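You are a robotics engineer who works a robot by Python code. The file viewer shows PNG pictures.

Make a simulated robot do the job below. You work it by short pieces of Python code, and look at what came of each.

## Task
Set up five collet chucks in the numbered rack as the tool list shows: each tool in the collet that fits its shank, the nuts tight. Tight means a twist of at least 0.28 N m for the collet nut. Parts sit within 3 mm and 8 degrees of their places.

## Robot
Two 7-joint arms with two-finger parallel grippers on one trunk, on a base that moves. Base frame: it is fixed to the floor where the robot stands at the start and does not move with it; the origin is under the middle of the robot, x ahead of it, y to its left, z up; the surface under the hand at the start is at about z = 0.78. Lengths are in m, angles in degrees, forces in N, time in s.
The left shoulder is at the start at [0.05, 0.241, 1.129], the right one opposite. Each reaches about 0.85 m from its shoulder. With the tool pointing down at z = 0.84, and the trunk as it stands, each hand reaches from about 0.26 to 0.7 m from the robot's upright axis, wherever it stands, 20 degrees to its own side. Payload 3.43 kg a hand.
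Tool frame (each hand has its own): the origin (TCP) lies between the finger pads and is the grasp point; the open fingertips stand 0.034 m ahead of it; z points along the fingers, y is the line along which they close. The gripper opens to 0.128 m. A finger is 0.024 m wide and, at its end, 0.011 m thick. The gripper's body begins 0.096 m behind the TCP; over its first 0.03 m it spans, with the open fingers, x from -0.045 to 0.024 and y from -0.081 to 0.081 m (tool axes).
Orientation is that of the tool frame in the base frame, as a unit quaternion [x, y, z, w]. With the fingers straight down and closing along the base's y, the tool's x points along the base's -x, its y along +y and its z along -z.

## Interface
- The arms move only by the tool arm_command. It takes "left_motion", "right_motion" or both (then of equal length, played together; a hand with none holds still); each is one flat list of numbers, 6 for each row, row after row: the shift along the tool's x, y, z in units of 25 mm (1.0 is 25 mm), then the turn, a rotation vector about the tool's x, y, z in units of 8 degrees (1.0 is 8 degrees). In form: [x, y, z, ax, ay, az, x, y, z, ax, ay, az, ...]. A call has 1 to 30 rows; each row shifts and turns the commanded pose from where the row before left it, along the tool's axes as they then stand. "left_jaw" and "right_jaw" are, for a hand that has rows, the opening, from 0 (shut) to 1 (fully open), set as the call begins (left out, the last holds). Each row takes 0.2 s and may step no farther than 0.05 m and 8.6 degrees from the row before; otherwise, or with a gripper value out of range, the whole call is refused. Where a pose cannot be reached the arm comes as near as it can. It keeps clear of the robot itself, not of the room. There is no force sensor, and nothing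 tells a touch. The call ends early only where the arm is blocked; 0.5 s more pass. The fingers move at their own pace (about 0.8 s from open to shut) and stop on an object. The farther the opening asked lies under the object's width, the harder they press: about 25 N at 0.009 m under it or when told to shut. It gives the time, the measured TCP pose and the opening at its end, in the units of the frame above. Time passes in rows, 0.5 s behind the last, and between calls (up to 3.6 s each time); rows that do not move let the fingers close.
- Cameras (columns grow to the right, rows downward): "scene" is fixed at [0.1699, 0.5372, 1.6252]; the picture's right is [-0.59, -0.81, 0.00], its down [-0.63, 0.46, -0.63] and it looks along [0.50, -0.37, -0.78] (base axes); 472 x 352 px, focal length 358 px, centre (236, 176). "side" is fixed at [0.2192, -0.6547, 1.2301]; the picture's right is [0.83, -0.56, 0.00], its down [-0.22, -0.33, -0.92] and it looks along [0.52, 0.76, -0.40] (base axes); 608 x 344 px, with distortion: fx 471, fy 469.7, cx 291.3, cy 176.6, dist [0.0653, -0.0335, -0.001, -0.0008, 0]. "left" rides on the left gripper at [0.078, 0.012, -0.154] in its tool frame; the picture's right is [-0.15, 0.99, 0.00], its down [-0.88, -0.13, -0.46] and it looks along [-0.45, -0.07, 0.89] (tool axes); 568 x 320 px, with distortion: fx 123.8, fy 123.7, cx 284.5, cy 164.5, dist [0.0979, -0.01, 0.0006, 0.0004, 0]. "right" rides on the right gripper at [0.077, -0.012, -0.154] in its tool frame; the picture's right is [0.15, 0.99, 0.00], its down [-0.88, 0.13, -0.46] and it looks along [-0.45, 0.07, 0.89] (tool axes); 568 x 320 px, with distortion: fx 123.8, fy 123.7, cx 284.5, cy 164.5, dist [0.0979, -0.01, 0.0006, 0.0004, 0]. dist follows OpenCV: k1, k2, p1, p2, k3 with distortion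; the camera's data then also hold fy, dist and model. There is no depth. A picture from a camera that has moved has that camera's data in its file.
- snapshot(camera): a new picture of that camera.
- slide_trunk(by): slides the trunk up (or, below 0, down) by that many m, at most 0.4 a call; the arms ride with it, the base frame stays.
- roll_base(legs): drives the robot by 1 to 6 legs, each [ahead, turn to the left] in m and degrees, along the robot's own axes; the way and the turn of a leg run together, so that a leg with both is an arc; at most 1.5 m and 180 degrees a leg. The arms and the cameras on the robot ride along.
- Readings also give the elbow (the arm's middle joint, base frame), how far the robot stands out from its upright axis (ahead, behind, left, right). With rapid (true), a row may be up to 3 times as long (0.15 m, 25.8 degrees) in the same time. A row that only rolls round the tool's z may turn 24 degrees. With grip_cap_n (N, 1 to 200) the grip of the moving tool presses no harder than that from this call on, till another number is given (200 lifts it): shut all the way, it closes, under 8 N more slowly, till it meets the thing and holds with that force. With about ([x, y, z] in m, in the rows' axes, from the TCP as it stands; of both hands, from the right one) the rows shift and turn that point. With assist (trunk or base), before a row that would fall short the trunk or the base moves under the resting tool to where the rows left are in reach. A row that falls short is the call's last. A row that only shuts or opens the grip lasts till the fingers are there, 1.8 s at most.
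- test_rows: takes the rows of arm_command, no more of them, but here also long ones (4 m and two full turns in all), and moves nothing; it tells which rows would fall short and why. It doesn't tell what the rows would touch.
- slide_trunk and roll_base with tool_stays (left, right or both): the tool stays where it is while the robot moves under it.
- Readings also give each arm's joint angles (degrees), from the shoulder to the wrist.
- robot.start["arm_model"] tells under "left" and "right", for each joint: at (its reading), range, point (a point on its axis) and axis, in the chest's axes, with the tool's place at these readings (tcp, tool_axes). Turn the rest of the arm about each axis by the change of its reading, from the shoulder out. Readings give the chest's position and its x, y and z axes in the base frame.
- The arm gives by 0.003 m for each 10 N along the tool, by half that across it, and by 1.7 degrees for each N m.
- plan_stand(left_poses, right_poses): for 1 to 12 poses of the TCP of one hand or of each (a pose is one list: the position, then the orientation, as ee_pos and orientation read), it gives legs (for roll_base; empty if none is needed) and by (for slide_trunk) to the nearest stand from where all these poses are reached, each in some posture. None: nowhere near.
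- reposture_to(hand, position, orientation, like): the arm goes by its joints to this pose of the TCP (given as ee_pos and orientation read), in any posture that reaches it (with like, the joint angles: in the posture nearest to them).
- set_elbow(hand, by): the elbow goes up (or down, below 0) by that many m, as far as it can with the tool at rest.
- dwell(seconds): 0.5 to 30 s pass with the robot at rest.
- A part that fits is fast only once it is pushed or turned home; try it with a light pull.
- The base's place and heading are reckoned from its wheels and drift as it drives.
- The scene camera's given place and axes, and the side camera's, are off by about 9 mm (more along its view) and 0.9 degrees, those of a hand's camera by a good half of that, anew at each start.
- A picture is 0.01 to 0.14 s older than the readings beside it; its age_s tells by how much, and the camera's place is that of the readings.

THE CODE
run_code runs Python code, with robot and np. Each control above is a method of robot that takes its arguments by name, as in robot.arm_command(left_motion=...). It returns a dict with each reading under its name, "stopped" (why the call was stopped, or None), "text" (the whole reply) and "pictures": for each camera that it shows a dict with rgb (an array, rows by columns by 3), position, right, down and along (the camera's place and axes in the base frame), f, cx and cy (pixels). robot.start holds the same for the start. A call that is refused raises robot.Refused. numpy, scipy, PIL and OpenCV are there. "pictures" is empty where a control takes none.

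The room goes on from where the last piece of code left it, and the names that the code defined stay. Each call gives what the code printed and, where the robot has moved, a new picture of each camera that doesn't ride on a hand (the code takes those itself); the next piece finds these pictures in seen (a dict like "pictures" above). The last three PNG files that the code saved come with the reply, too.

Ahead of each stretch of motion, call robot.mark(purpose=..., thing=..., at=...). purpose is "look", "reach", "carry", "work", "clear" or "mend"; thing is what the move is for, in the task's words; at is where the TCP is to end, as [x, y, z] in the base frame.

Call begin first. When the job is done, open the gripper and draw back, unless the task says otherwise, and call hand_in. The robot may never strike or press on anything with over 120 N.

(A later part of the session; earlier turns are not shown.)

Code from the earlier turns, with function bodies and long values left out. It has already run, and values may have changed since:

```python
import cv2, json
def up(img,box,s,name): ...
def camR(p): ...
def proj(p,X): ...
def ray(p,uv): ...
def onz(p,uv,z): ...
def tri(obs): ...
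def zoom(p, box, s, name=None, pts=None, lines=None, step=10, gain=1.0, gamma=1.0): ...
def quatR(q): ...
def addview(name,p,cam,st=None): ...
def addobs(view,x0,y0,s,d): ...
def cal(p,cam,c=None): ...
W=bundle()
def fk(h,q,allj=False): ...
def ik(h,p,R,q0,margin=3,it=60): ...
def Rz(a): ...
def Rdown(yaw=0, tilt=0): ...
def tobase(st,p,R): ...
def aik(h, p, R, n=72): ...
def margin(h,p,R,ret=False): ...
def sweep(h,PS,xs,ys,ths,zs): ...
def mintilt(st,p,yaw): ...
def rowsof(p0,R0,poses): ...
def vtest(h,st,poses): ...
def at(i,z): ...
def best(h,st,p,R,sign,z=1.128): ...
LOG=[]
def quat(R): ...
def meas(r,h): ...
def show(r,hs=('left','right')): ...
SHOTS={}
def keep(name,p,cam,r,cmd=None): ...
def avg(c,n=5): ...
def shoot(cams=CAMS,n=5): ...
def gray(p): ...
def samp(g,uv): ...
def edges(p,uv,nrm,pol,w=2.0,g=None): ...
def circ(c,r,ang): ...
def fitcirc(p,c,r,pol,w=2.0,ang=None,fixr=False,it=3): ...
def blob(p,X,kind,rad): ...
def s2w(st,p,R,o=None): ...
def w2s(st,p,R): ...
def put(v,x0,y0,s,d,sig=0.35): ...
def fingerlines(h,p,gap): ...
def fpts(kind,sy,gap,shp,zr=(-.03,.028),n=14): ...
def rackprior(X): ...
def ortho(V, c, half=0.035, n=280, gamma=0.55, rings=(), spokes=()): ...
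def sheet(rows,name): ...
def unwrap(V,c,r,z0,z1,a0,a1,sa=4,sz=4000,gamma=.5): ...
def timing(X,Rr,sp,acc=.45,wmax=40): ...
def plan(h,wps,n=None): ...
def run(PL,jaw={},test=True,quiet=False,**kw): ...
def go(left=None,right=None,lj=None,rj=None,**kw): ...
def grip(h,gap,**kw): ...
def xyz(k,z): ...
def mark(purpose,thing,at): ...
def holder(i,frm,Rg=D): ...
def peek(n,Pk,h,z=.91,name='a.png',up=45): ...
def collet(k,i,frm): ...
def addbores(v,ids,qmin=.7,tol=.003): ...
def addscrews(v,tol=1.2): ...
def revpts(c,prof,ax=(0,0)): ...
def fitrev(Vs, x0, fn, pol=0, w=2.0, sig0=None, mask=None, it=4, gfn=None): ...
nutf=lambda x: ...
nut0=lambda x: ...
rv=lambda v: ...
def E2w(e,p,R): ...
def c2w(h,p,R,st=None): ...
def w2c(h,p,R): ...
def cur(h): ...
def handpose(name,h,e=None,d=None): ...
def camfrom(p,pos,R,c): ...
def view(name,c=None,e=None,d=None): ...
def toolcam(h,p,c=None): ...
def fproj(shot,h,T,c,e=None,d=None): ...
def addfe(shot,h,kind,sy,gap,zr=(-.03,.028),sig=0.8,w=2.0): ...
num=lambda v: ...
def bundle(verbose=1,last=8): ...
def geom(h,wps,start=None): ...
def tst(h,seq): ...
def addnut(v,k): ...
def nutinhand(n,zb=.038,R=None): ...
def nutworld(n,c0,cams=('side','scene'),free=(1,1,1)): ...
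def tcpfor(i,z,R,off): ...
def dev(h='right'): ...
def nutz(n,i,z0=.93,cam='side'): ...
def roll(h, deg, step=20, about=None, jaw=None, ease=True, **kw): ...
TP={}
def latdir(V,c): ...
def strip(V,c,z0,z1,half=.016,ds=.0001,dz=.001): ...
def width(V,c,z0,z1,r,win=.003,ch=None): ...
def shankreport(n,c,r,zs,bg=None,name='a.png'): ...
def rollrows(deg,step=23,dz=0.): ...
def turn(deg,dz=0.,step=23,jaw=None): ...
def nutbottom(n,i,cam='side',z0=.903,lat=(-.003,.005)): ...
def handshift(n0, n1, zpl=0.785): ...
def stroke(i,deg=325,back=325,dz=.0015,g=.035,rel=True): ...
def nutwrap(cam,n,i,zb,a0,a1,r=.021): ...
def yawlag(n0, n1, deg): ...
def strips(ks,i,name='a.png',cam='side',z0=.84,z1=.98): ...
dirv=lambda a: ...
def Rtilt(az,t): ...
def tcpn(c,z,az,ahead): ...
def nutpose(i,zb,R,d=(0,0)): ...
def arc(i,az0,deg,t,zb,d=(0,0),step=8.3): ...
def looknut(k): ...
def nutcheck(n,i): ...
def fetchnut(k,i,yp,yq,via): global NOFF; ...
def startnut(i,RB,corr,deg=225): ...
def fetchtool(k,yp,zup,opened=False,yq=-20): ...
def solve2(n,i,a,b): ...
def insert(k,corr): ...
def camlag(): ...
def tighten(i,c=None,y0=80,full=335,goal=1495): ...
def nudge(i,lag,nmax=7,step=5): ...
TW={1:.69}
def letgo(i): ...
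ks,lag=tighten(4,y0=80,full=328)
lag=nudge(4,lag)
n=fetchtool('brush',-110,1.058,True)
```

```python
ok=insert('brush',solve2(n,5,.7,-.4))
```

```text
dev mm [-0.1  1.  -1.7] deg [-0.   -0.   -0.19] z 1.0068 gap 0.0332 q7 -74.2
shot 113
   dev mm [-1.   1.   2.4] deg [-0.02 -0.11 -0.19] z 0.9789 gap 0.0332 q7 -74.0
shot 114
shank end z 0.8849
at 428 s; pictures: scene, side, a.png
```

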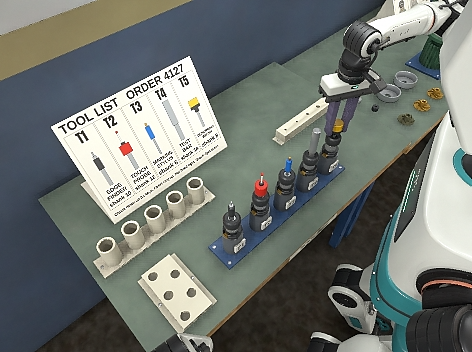

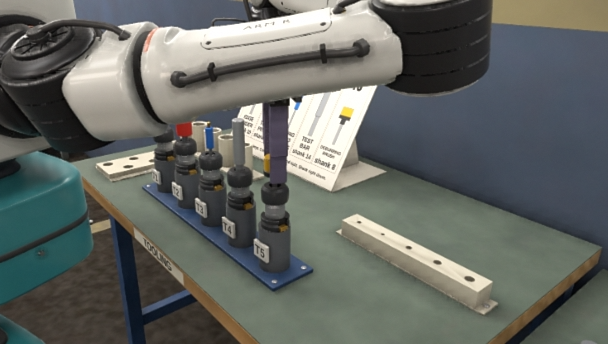

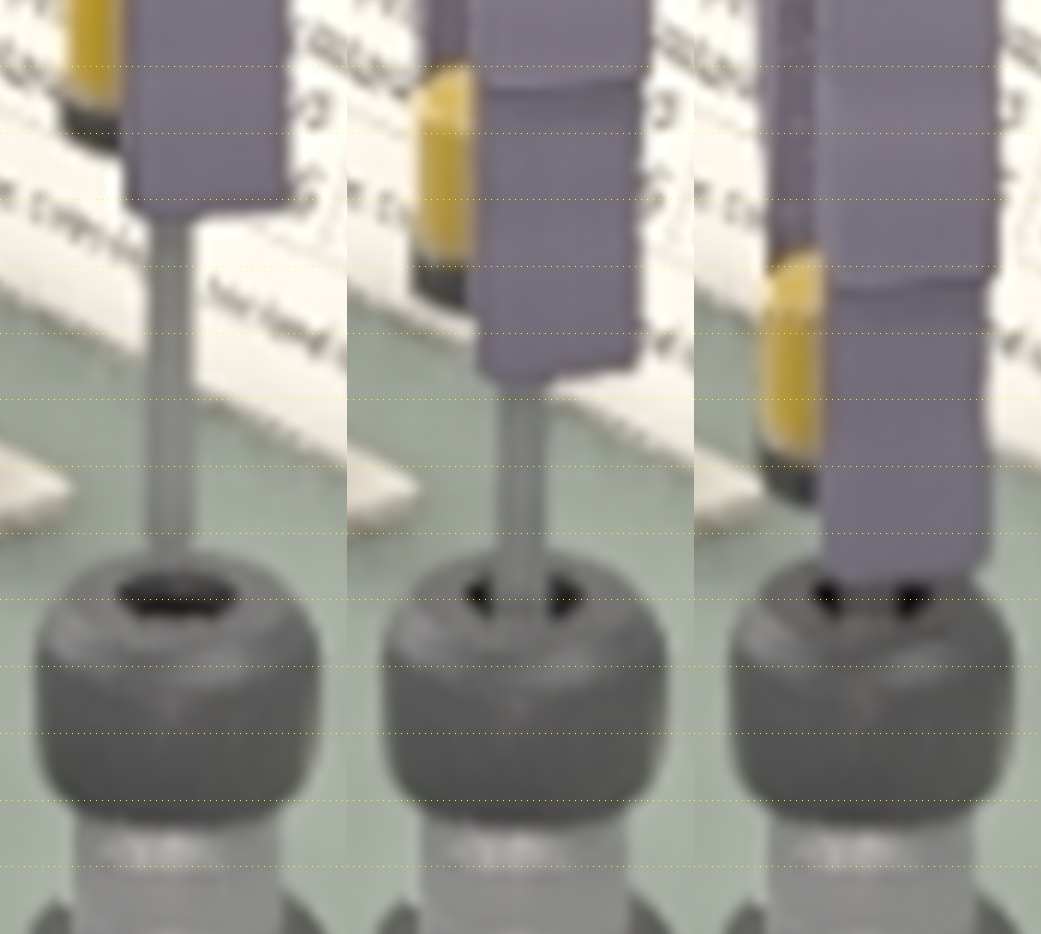

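```python
ks,lag=tighten(5,c=W['B5'][:2]+[0,-.0008],y0=70,full=327); lag=nudge(5,lag); n=shoot(['right','side','scene']); strips([ks[0],n],5,'a.png',z0=.85,z1=1.0)
```

```text
dev mm [-1.9  0.5 -1.3] deg [ 0.32 -0.06 -0.27] z 0.9367 gap 0.0522 q7 -163.2
shot 115
start 905.21
turn 327 t 436.6 None ["right joints allow a turn about the tool's z of: [10.0, -330.0]"]
   dev mm [-1.8  0.9 -0.7] deg [-0.18  0.14  0.  ] z 0.936 gap 0.0426 q7 163.0
shot 116
turned 547 nut bottom 904.47 lag 0.0 -0.15
turn -327 t 441.0 None ["right joints allow a turn about the tool's z of: [330.0, -10.0]"]
turn 327 t 445.3 None ["right joints allow a turn about the tool's z of: [10.0, -330.0]"]
   dev mm [-1.3  0.7 -1.5] deg [-0.18  0.14 -0.16] z 0.9339 gap 0.0422 q7 163.1
shot 117
turned 874 nut bottom 902.89 lag -0.16 -0.13
turn -327 t 449.4 None ["right joints allow a turn about the tool's z of: [330.0, -10.0]"]
turn 327 t 454.0 None ["right joints allow a turn about the tool's z of: [10.0, -330.0]"]
   dev mm [-2.   1.3 -1.4] deg [ 0.    0.   -0.09] z 0.9327 gap 0.042 q7 163.3
shot 118
turned 1201 nut bottom 901.45 lag -0.09 -0.17
turn -327 t 458.2 None ["right joints allow a turn about the tool's z of: [330.0, -10.0]"]
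turn 294 t 462.4 None ["right joints allow a turn about the tool's z of: [40.0, -300.0]"]
   dev mm [-1.9  0.9  0.6] deg [-0.11  0.04  0.19] z 0.9334 gap 0.0421 q7 130.0
shot 119
turned 1495 nut bottom 910.72 lag 0.19 -0.03
roll 5 t 463.0 None ["right joints allow a turn about the tool's z of: [30.0, -300.0]"]
   dev mm [-1.8  0.9  0.6] deg [-0.05 -0.1   0.06] z 0.9334 gap 0.0416 q7 135.2
   cam lag -0.03
roll 5 t 463.5 None ["right joints allow a turn about the tool's z of: [30.0, -310.0]"]
   dev mm [-2.   1.1  0.6] deg [0.   0.   0.86] z 0.9334 gap 0.0416 q7 139.5
   cam lag 0.69
lag 0.86 deg = 0.50 Nm
shot 120
at 463 s; pictures: scene, side, a.png
```

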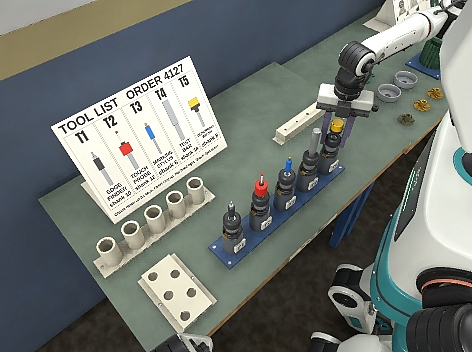

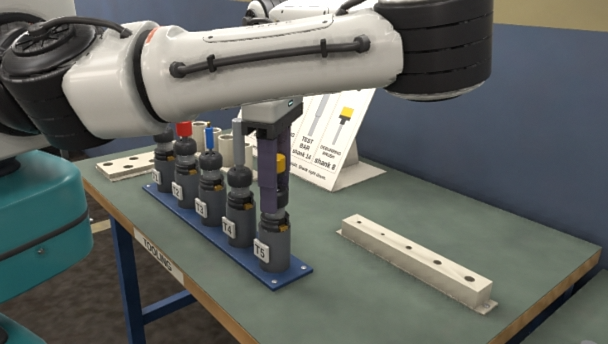

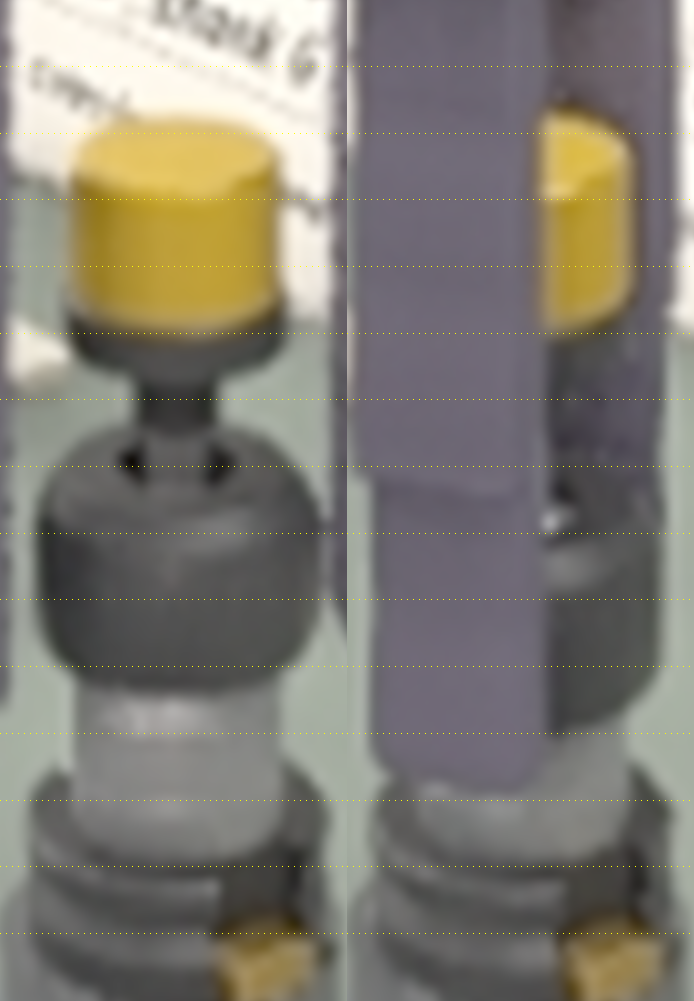

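```python
letgo(5); assert TW[5]>.33
p,R=cur('right'); mark('clear','collet nut',[0.66,-0.27,1.10])
go(right=[(xyz(p,1.06),R,.16,.025),([0.66,-0.27,1.10],R,.2)],quiet=True); dev()
n=shoot(['right','left','side','scene'],8)
print(TW); print([nutbottom(n,i) for i in range(1,6)])
for k,i in(('edge',1),('probe',2),('stylus',3),('bar',4),('brush',5)):
    x0=TP[k]; Vs=[view('side%d'%n),view('scene%d'%n)]
    x,q,Ls=fitrev(Vs,[*W['B%d'%i][:2],.1035],lambda x:revpts(x,[(x0[2],x0[3]),(x0[2],x0[4])]),0,sig0=[.003]*3); print(k,'off axis',((x[:2]-W['P%d'%i][:2])*1000).round(1),'rise from stand',round(x[2]*1000,1),round(q,2))
zoom(view('side%d'%n),(135,85,325,295),5.5,'a.png',gamma=.75,step=0)
zoom(view('scene%d'%n),(200,105,360,275),6.5,'b.png',gamma=.8,step=0)
ims=[]
for i in range(1,6):
    im,s,z,l=strip(view('side%d'%n),W['B%d'%i],.845,1.02,.027,.0002,.0002); ims.append(np.clip(255*(np.clip(im,0,255)/255)**.6,0,255).astype(np.uint8))
    for zz in np.arange(.85,1.02,.01): ims[-1][int((1.02-zz)/.0002),::6]=(255,255,0)
sheet([ims],'c.png')
```

```text
shot 121
   shift mm [-0.   -0.18 -0.08] deg [ 0.02  0.06 -1.06] n 8738 res 1.77
twist from spring-back 0.62
   dev mm [-1.9  0.9 -0.4] deg [ 0.1  -0.05 -0.27] z 1.0996 gap 0.0527 q7 100.7
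shot 122
{1: 0.69, 2: np.float64(0.62), 3: np.float64(0.79), 4: np.float64(0.56), 5: np.float64(0.62)}
[899.85, 900.21, 900.29, 900.61, 899.76]
edge off axis [0.  1.2] rise from stand 105.8 0.57
probe off axis [0.9 1.7] rise from stand 103.2 0.53
stylus off axis [0.9 0. ] rise from stand 101.5 0.74
bar off axis [0.5 1. ] rise from stand 104.5 0.64
brush off axis [ 0.6 -0.3] rise from stand 103.7 0.66
at 467 s; pictures: scene, side, a.png, b.png, c.png
```

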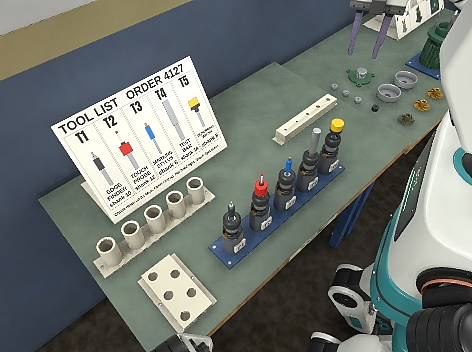

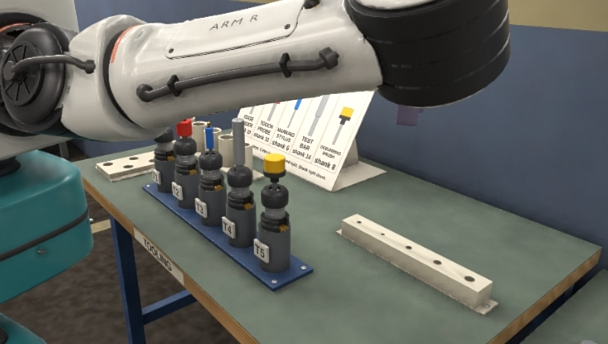

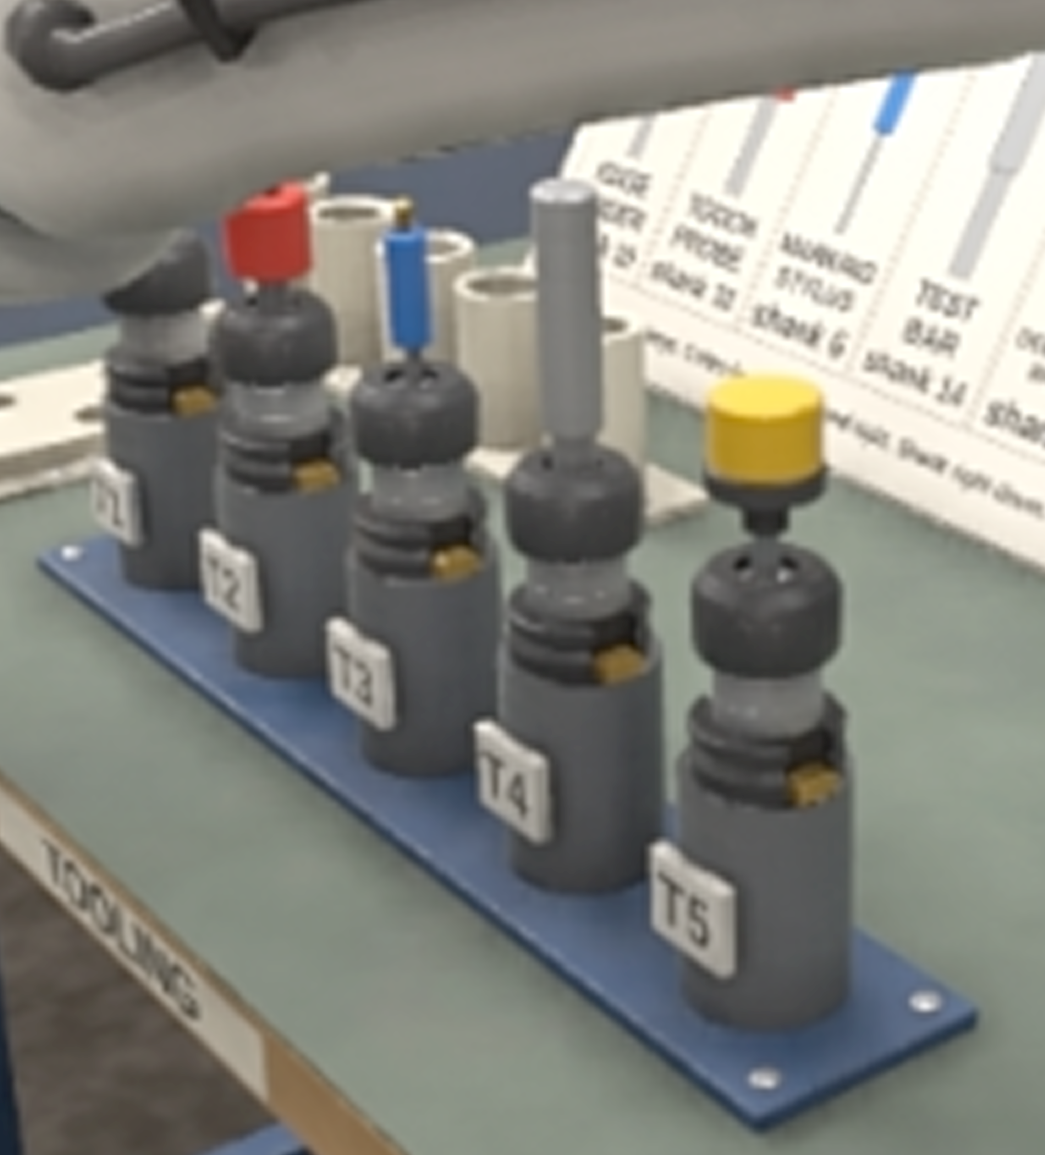

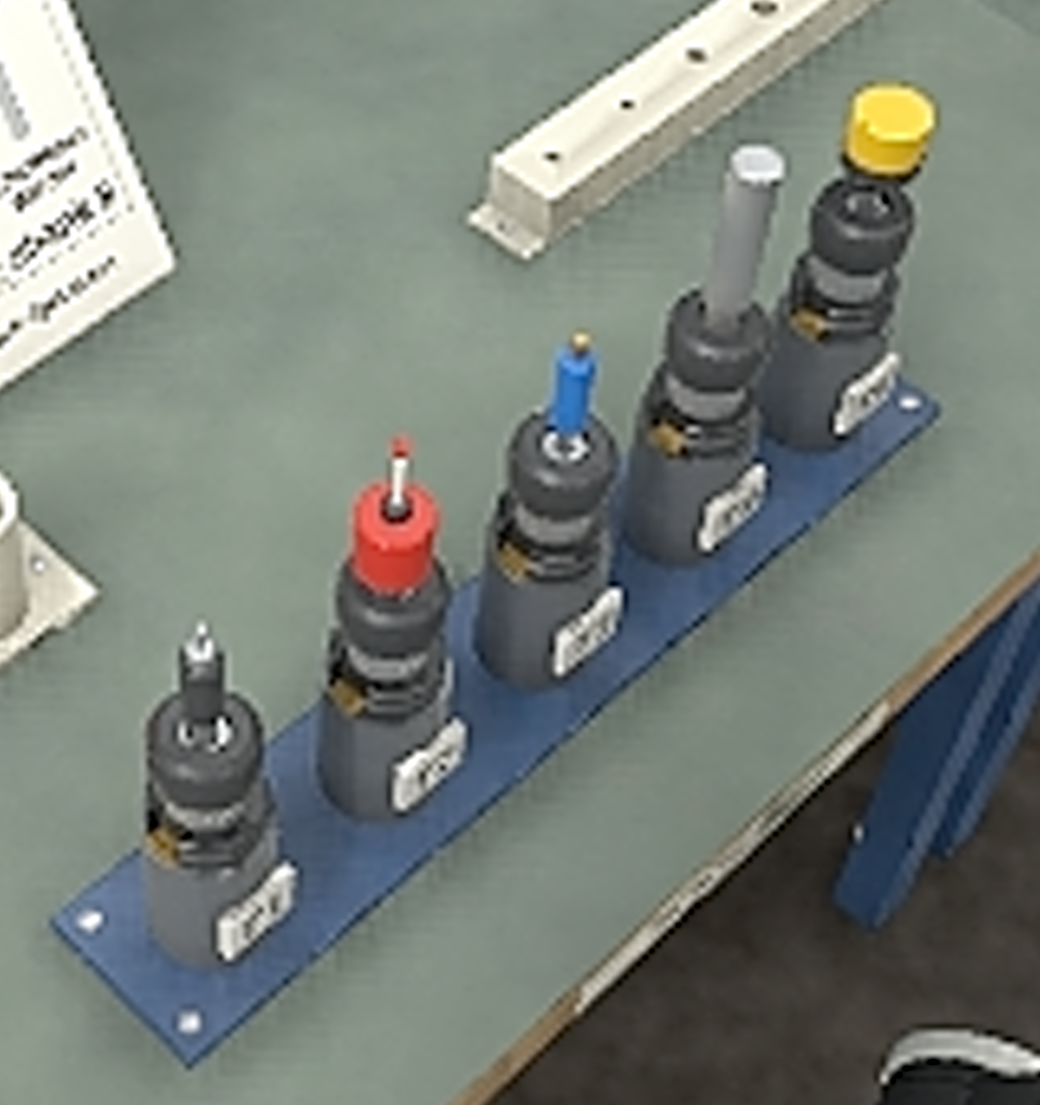

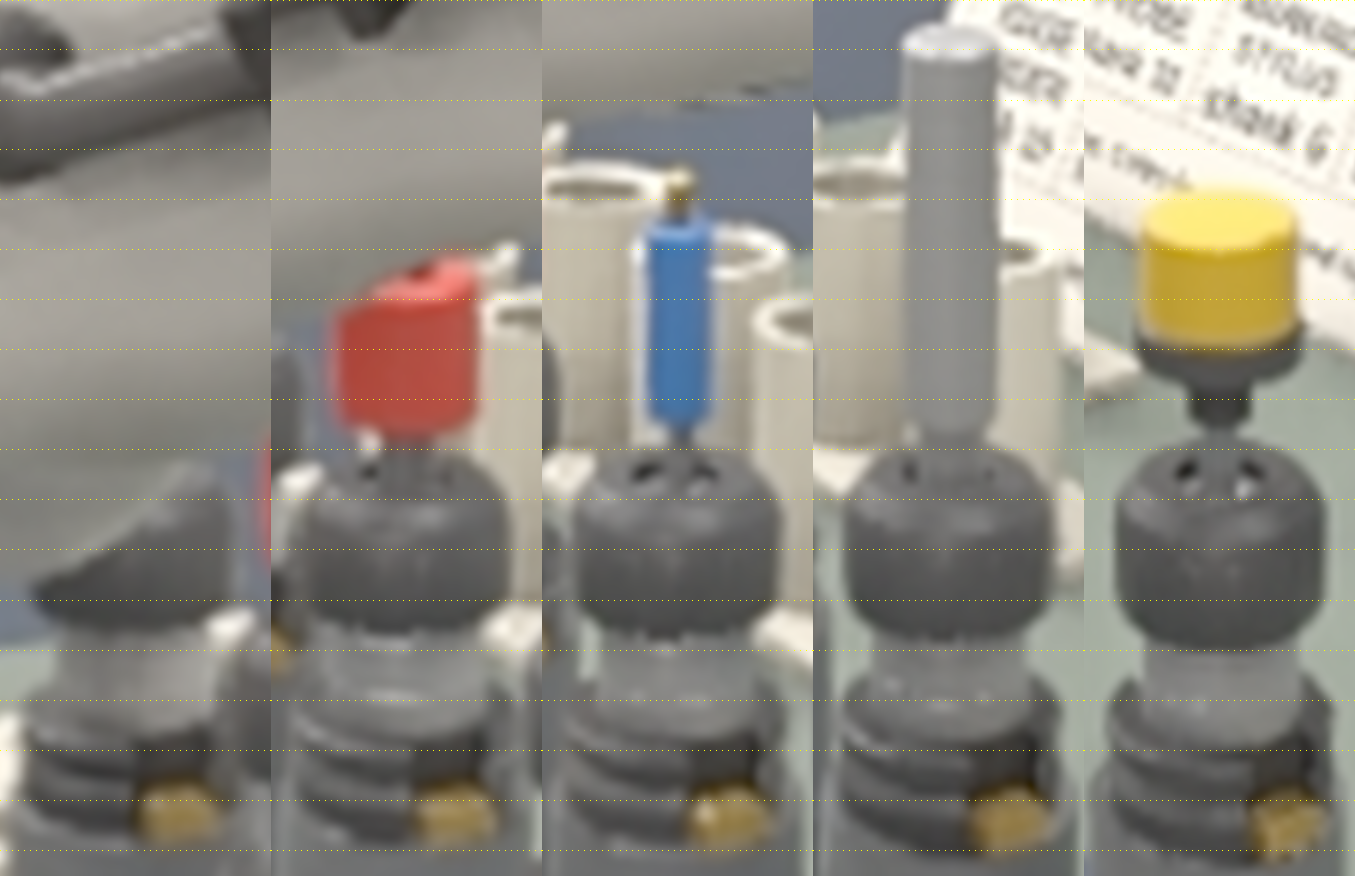

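```python
strips([39,56,69,90],1,'a.png',z0=.88,z1=1.0)
strips([69,90,122],1,'b.png',cam='scene',z0=.88,z1=1.0)
a=SHOTS['scene26']['p']['rgb'];b=SHOTS['scene122']['p']['rgb']
sheet([[cv2.resize(x,None,fx=1.5,fy=1.5,interpolation=cv2.INTER_CUBIC) for x in (SHOTS['scene0']['p']['rgb'],b)],[cv2.resize(x,None,fx=1.5,fy=1.5,interpolation=cv2.INTER_CUBIC) for x in (a,np.clip(4*np.abs(a.astype(int)-b),0,255).astype(np.uint8))]],'c.png')
print(LOG[-1]['left_finger_gap'],LOG[-1]['right_finger_gap'],[r['stopped'] for r in LOG if r['stopped']])
```

```text
0.04 0.0527 []
at 467 s; pictures: a.png, b.png, c.png
```

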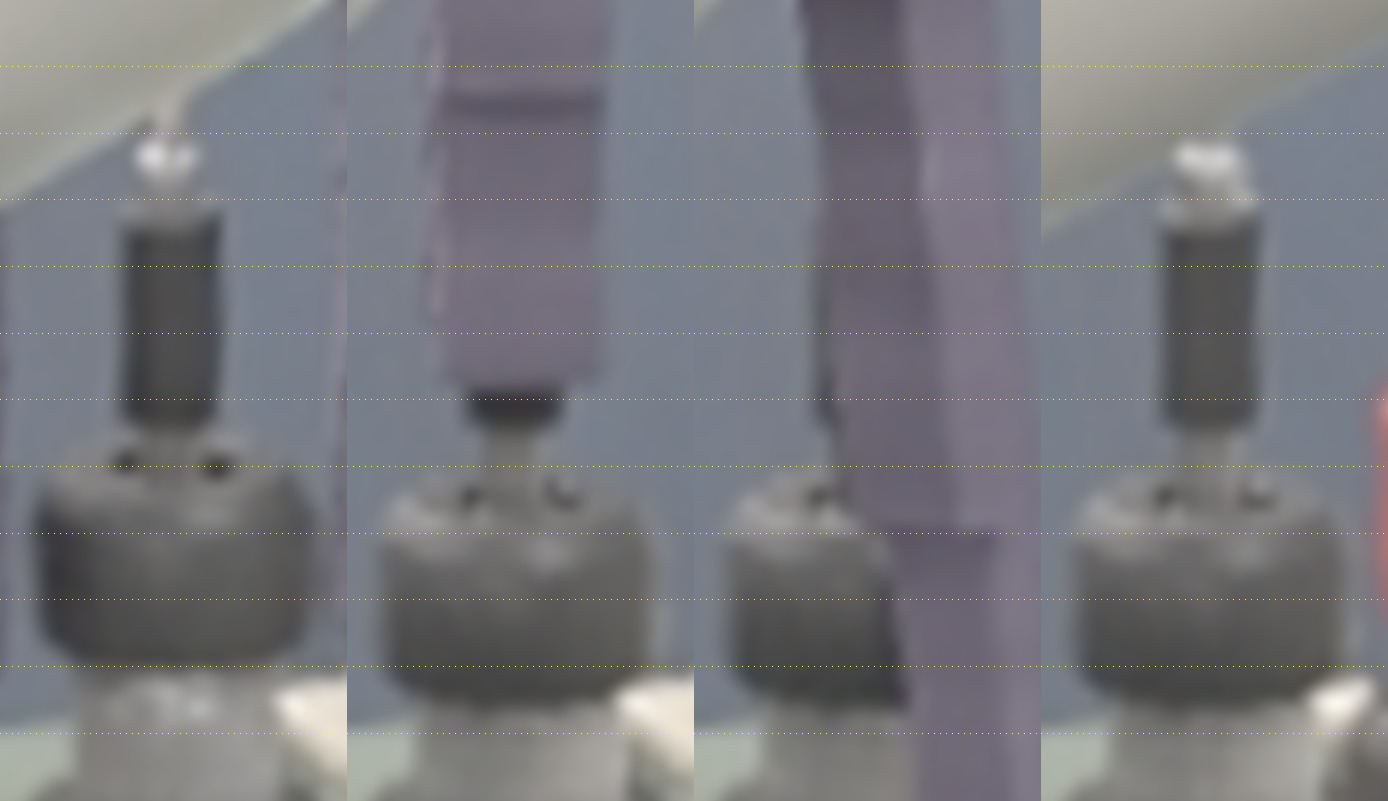

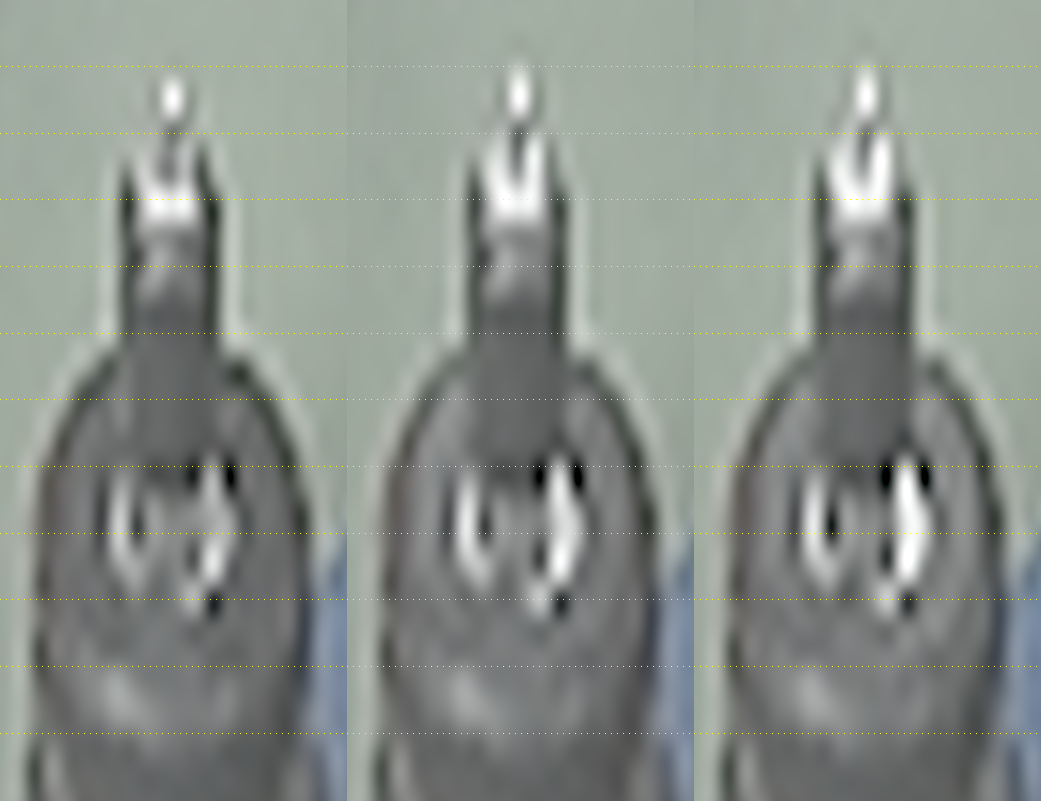

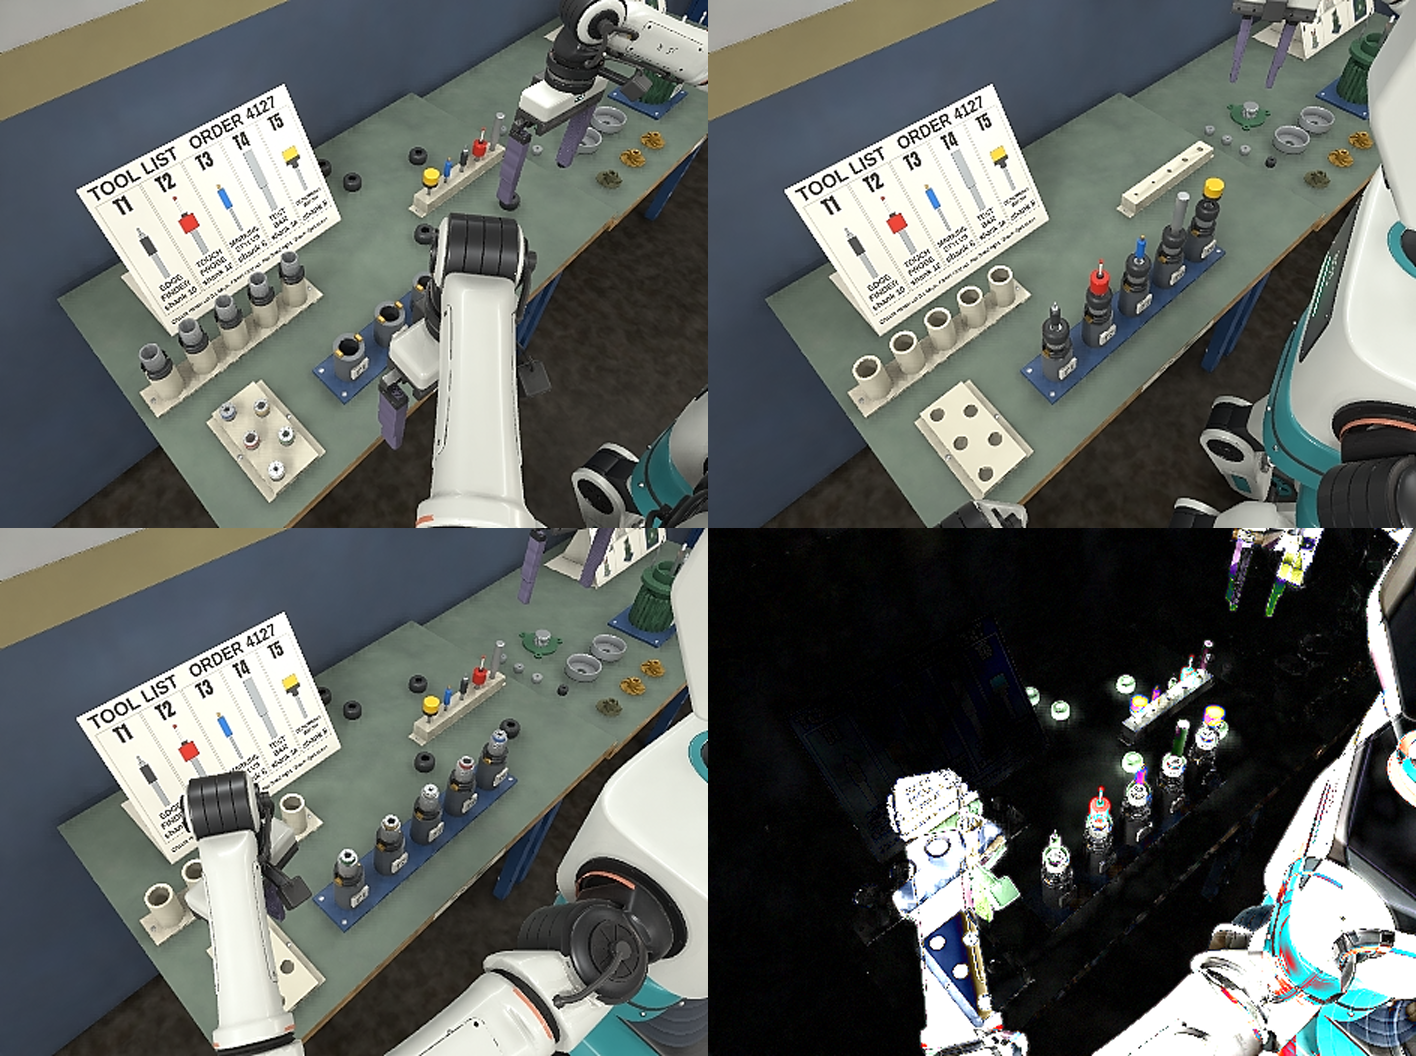

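Request:
hand_in()

```text
Handed in.
```

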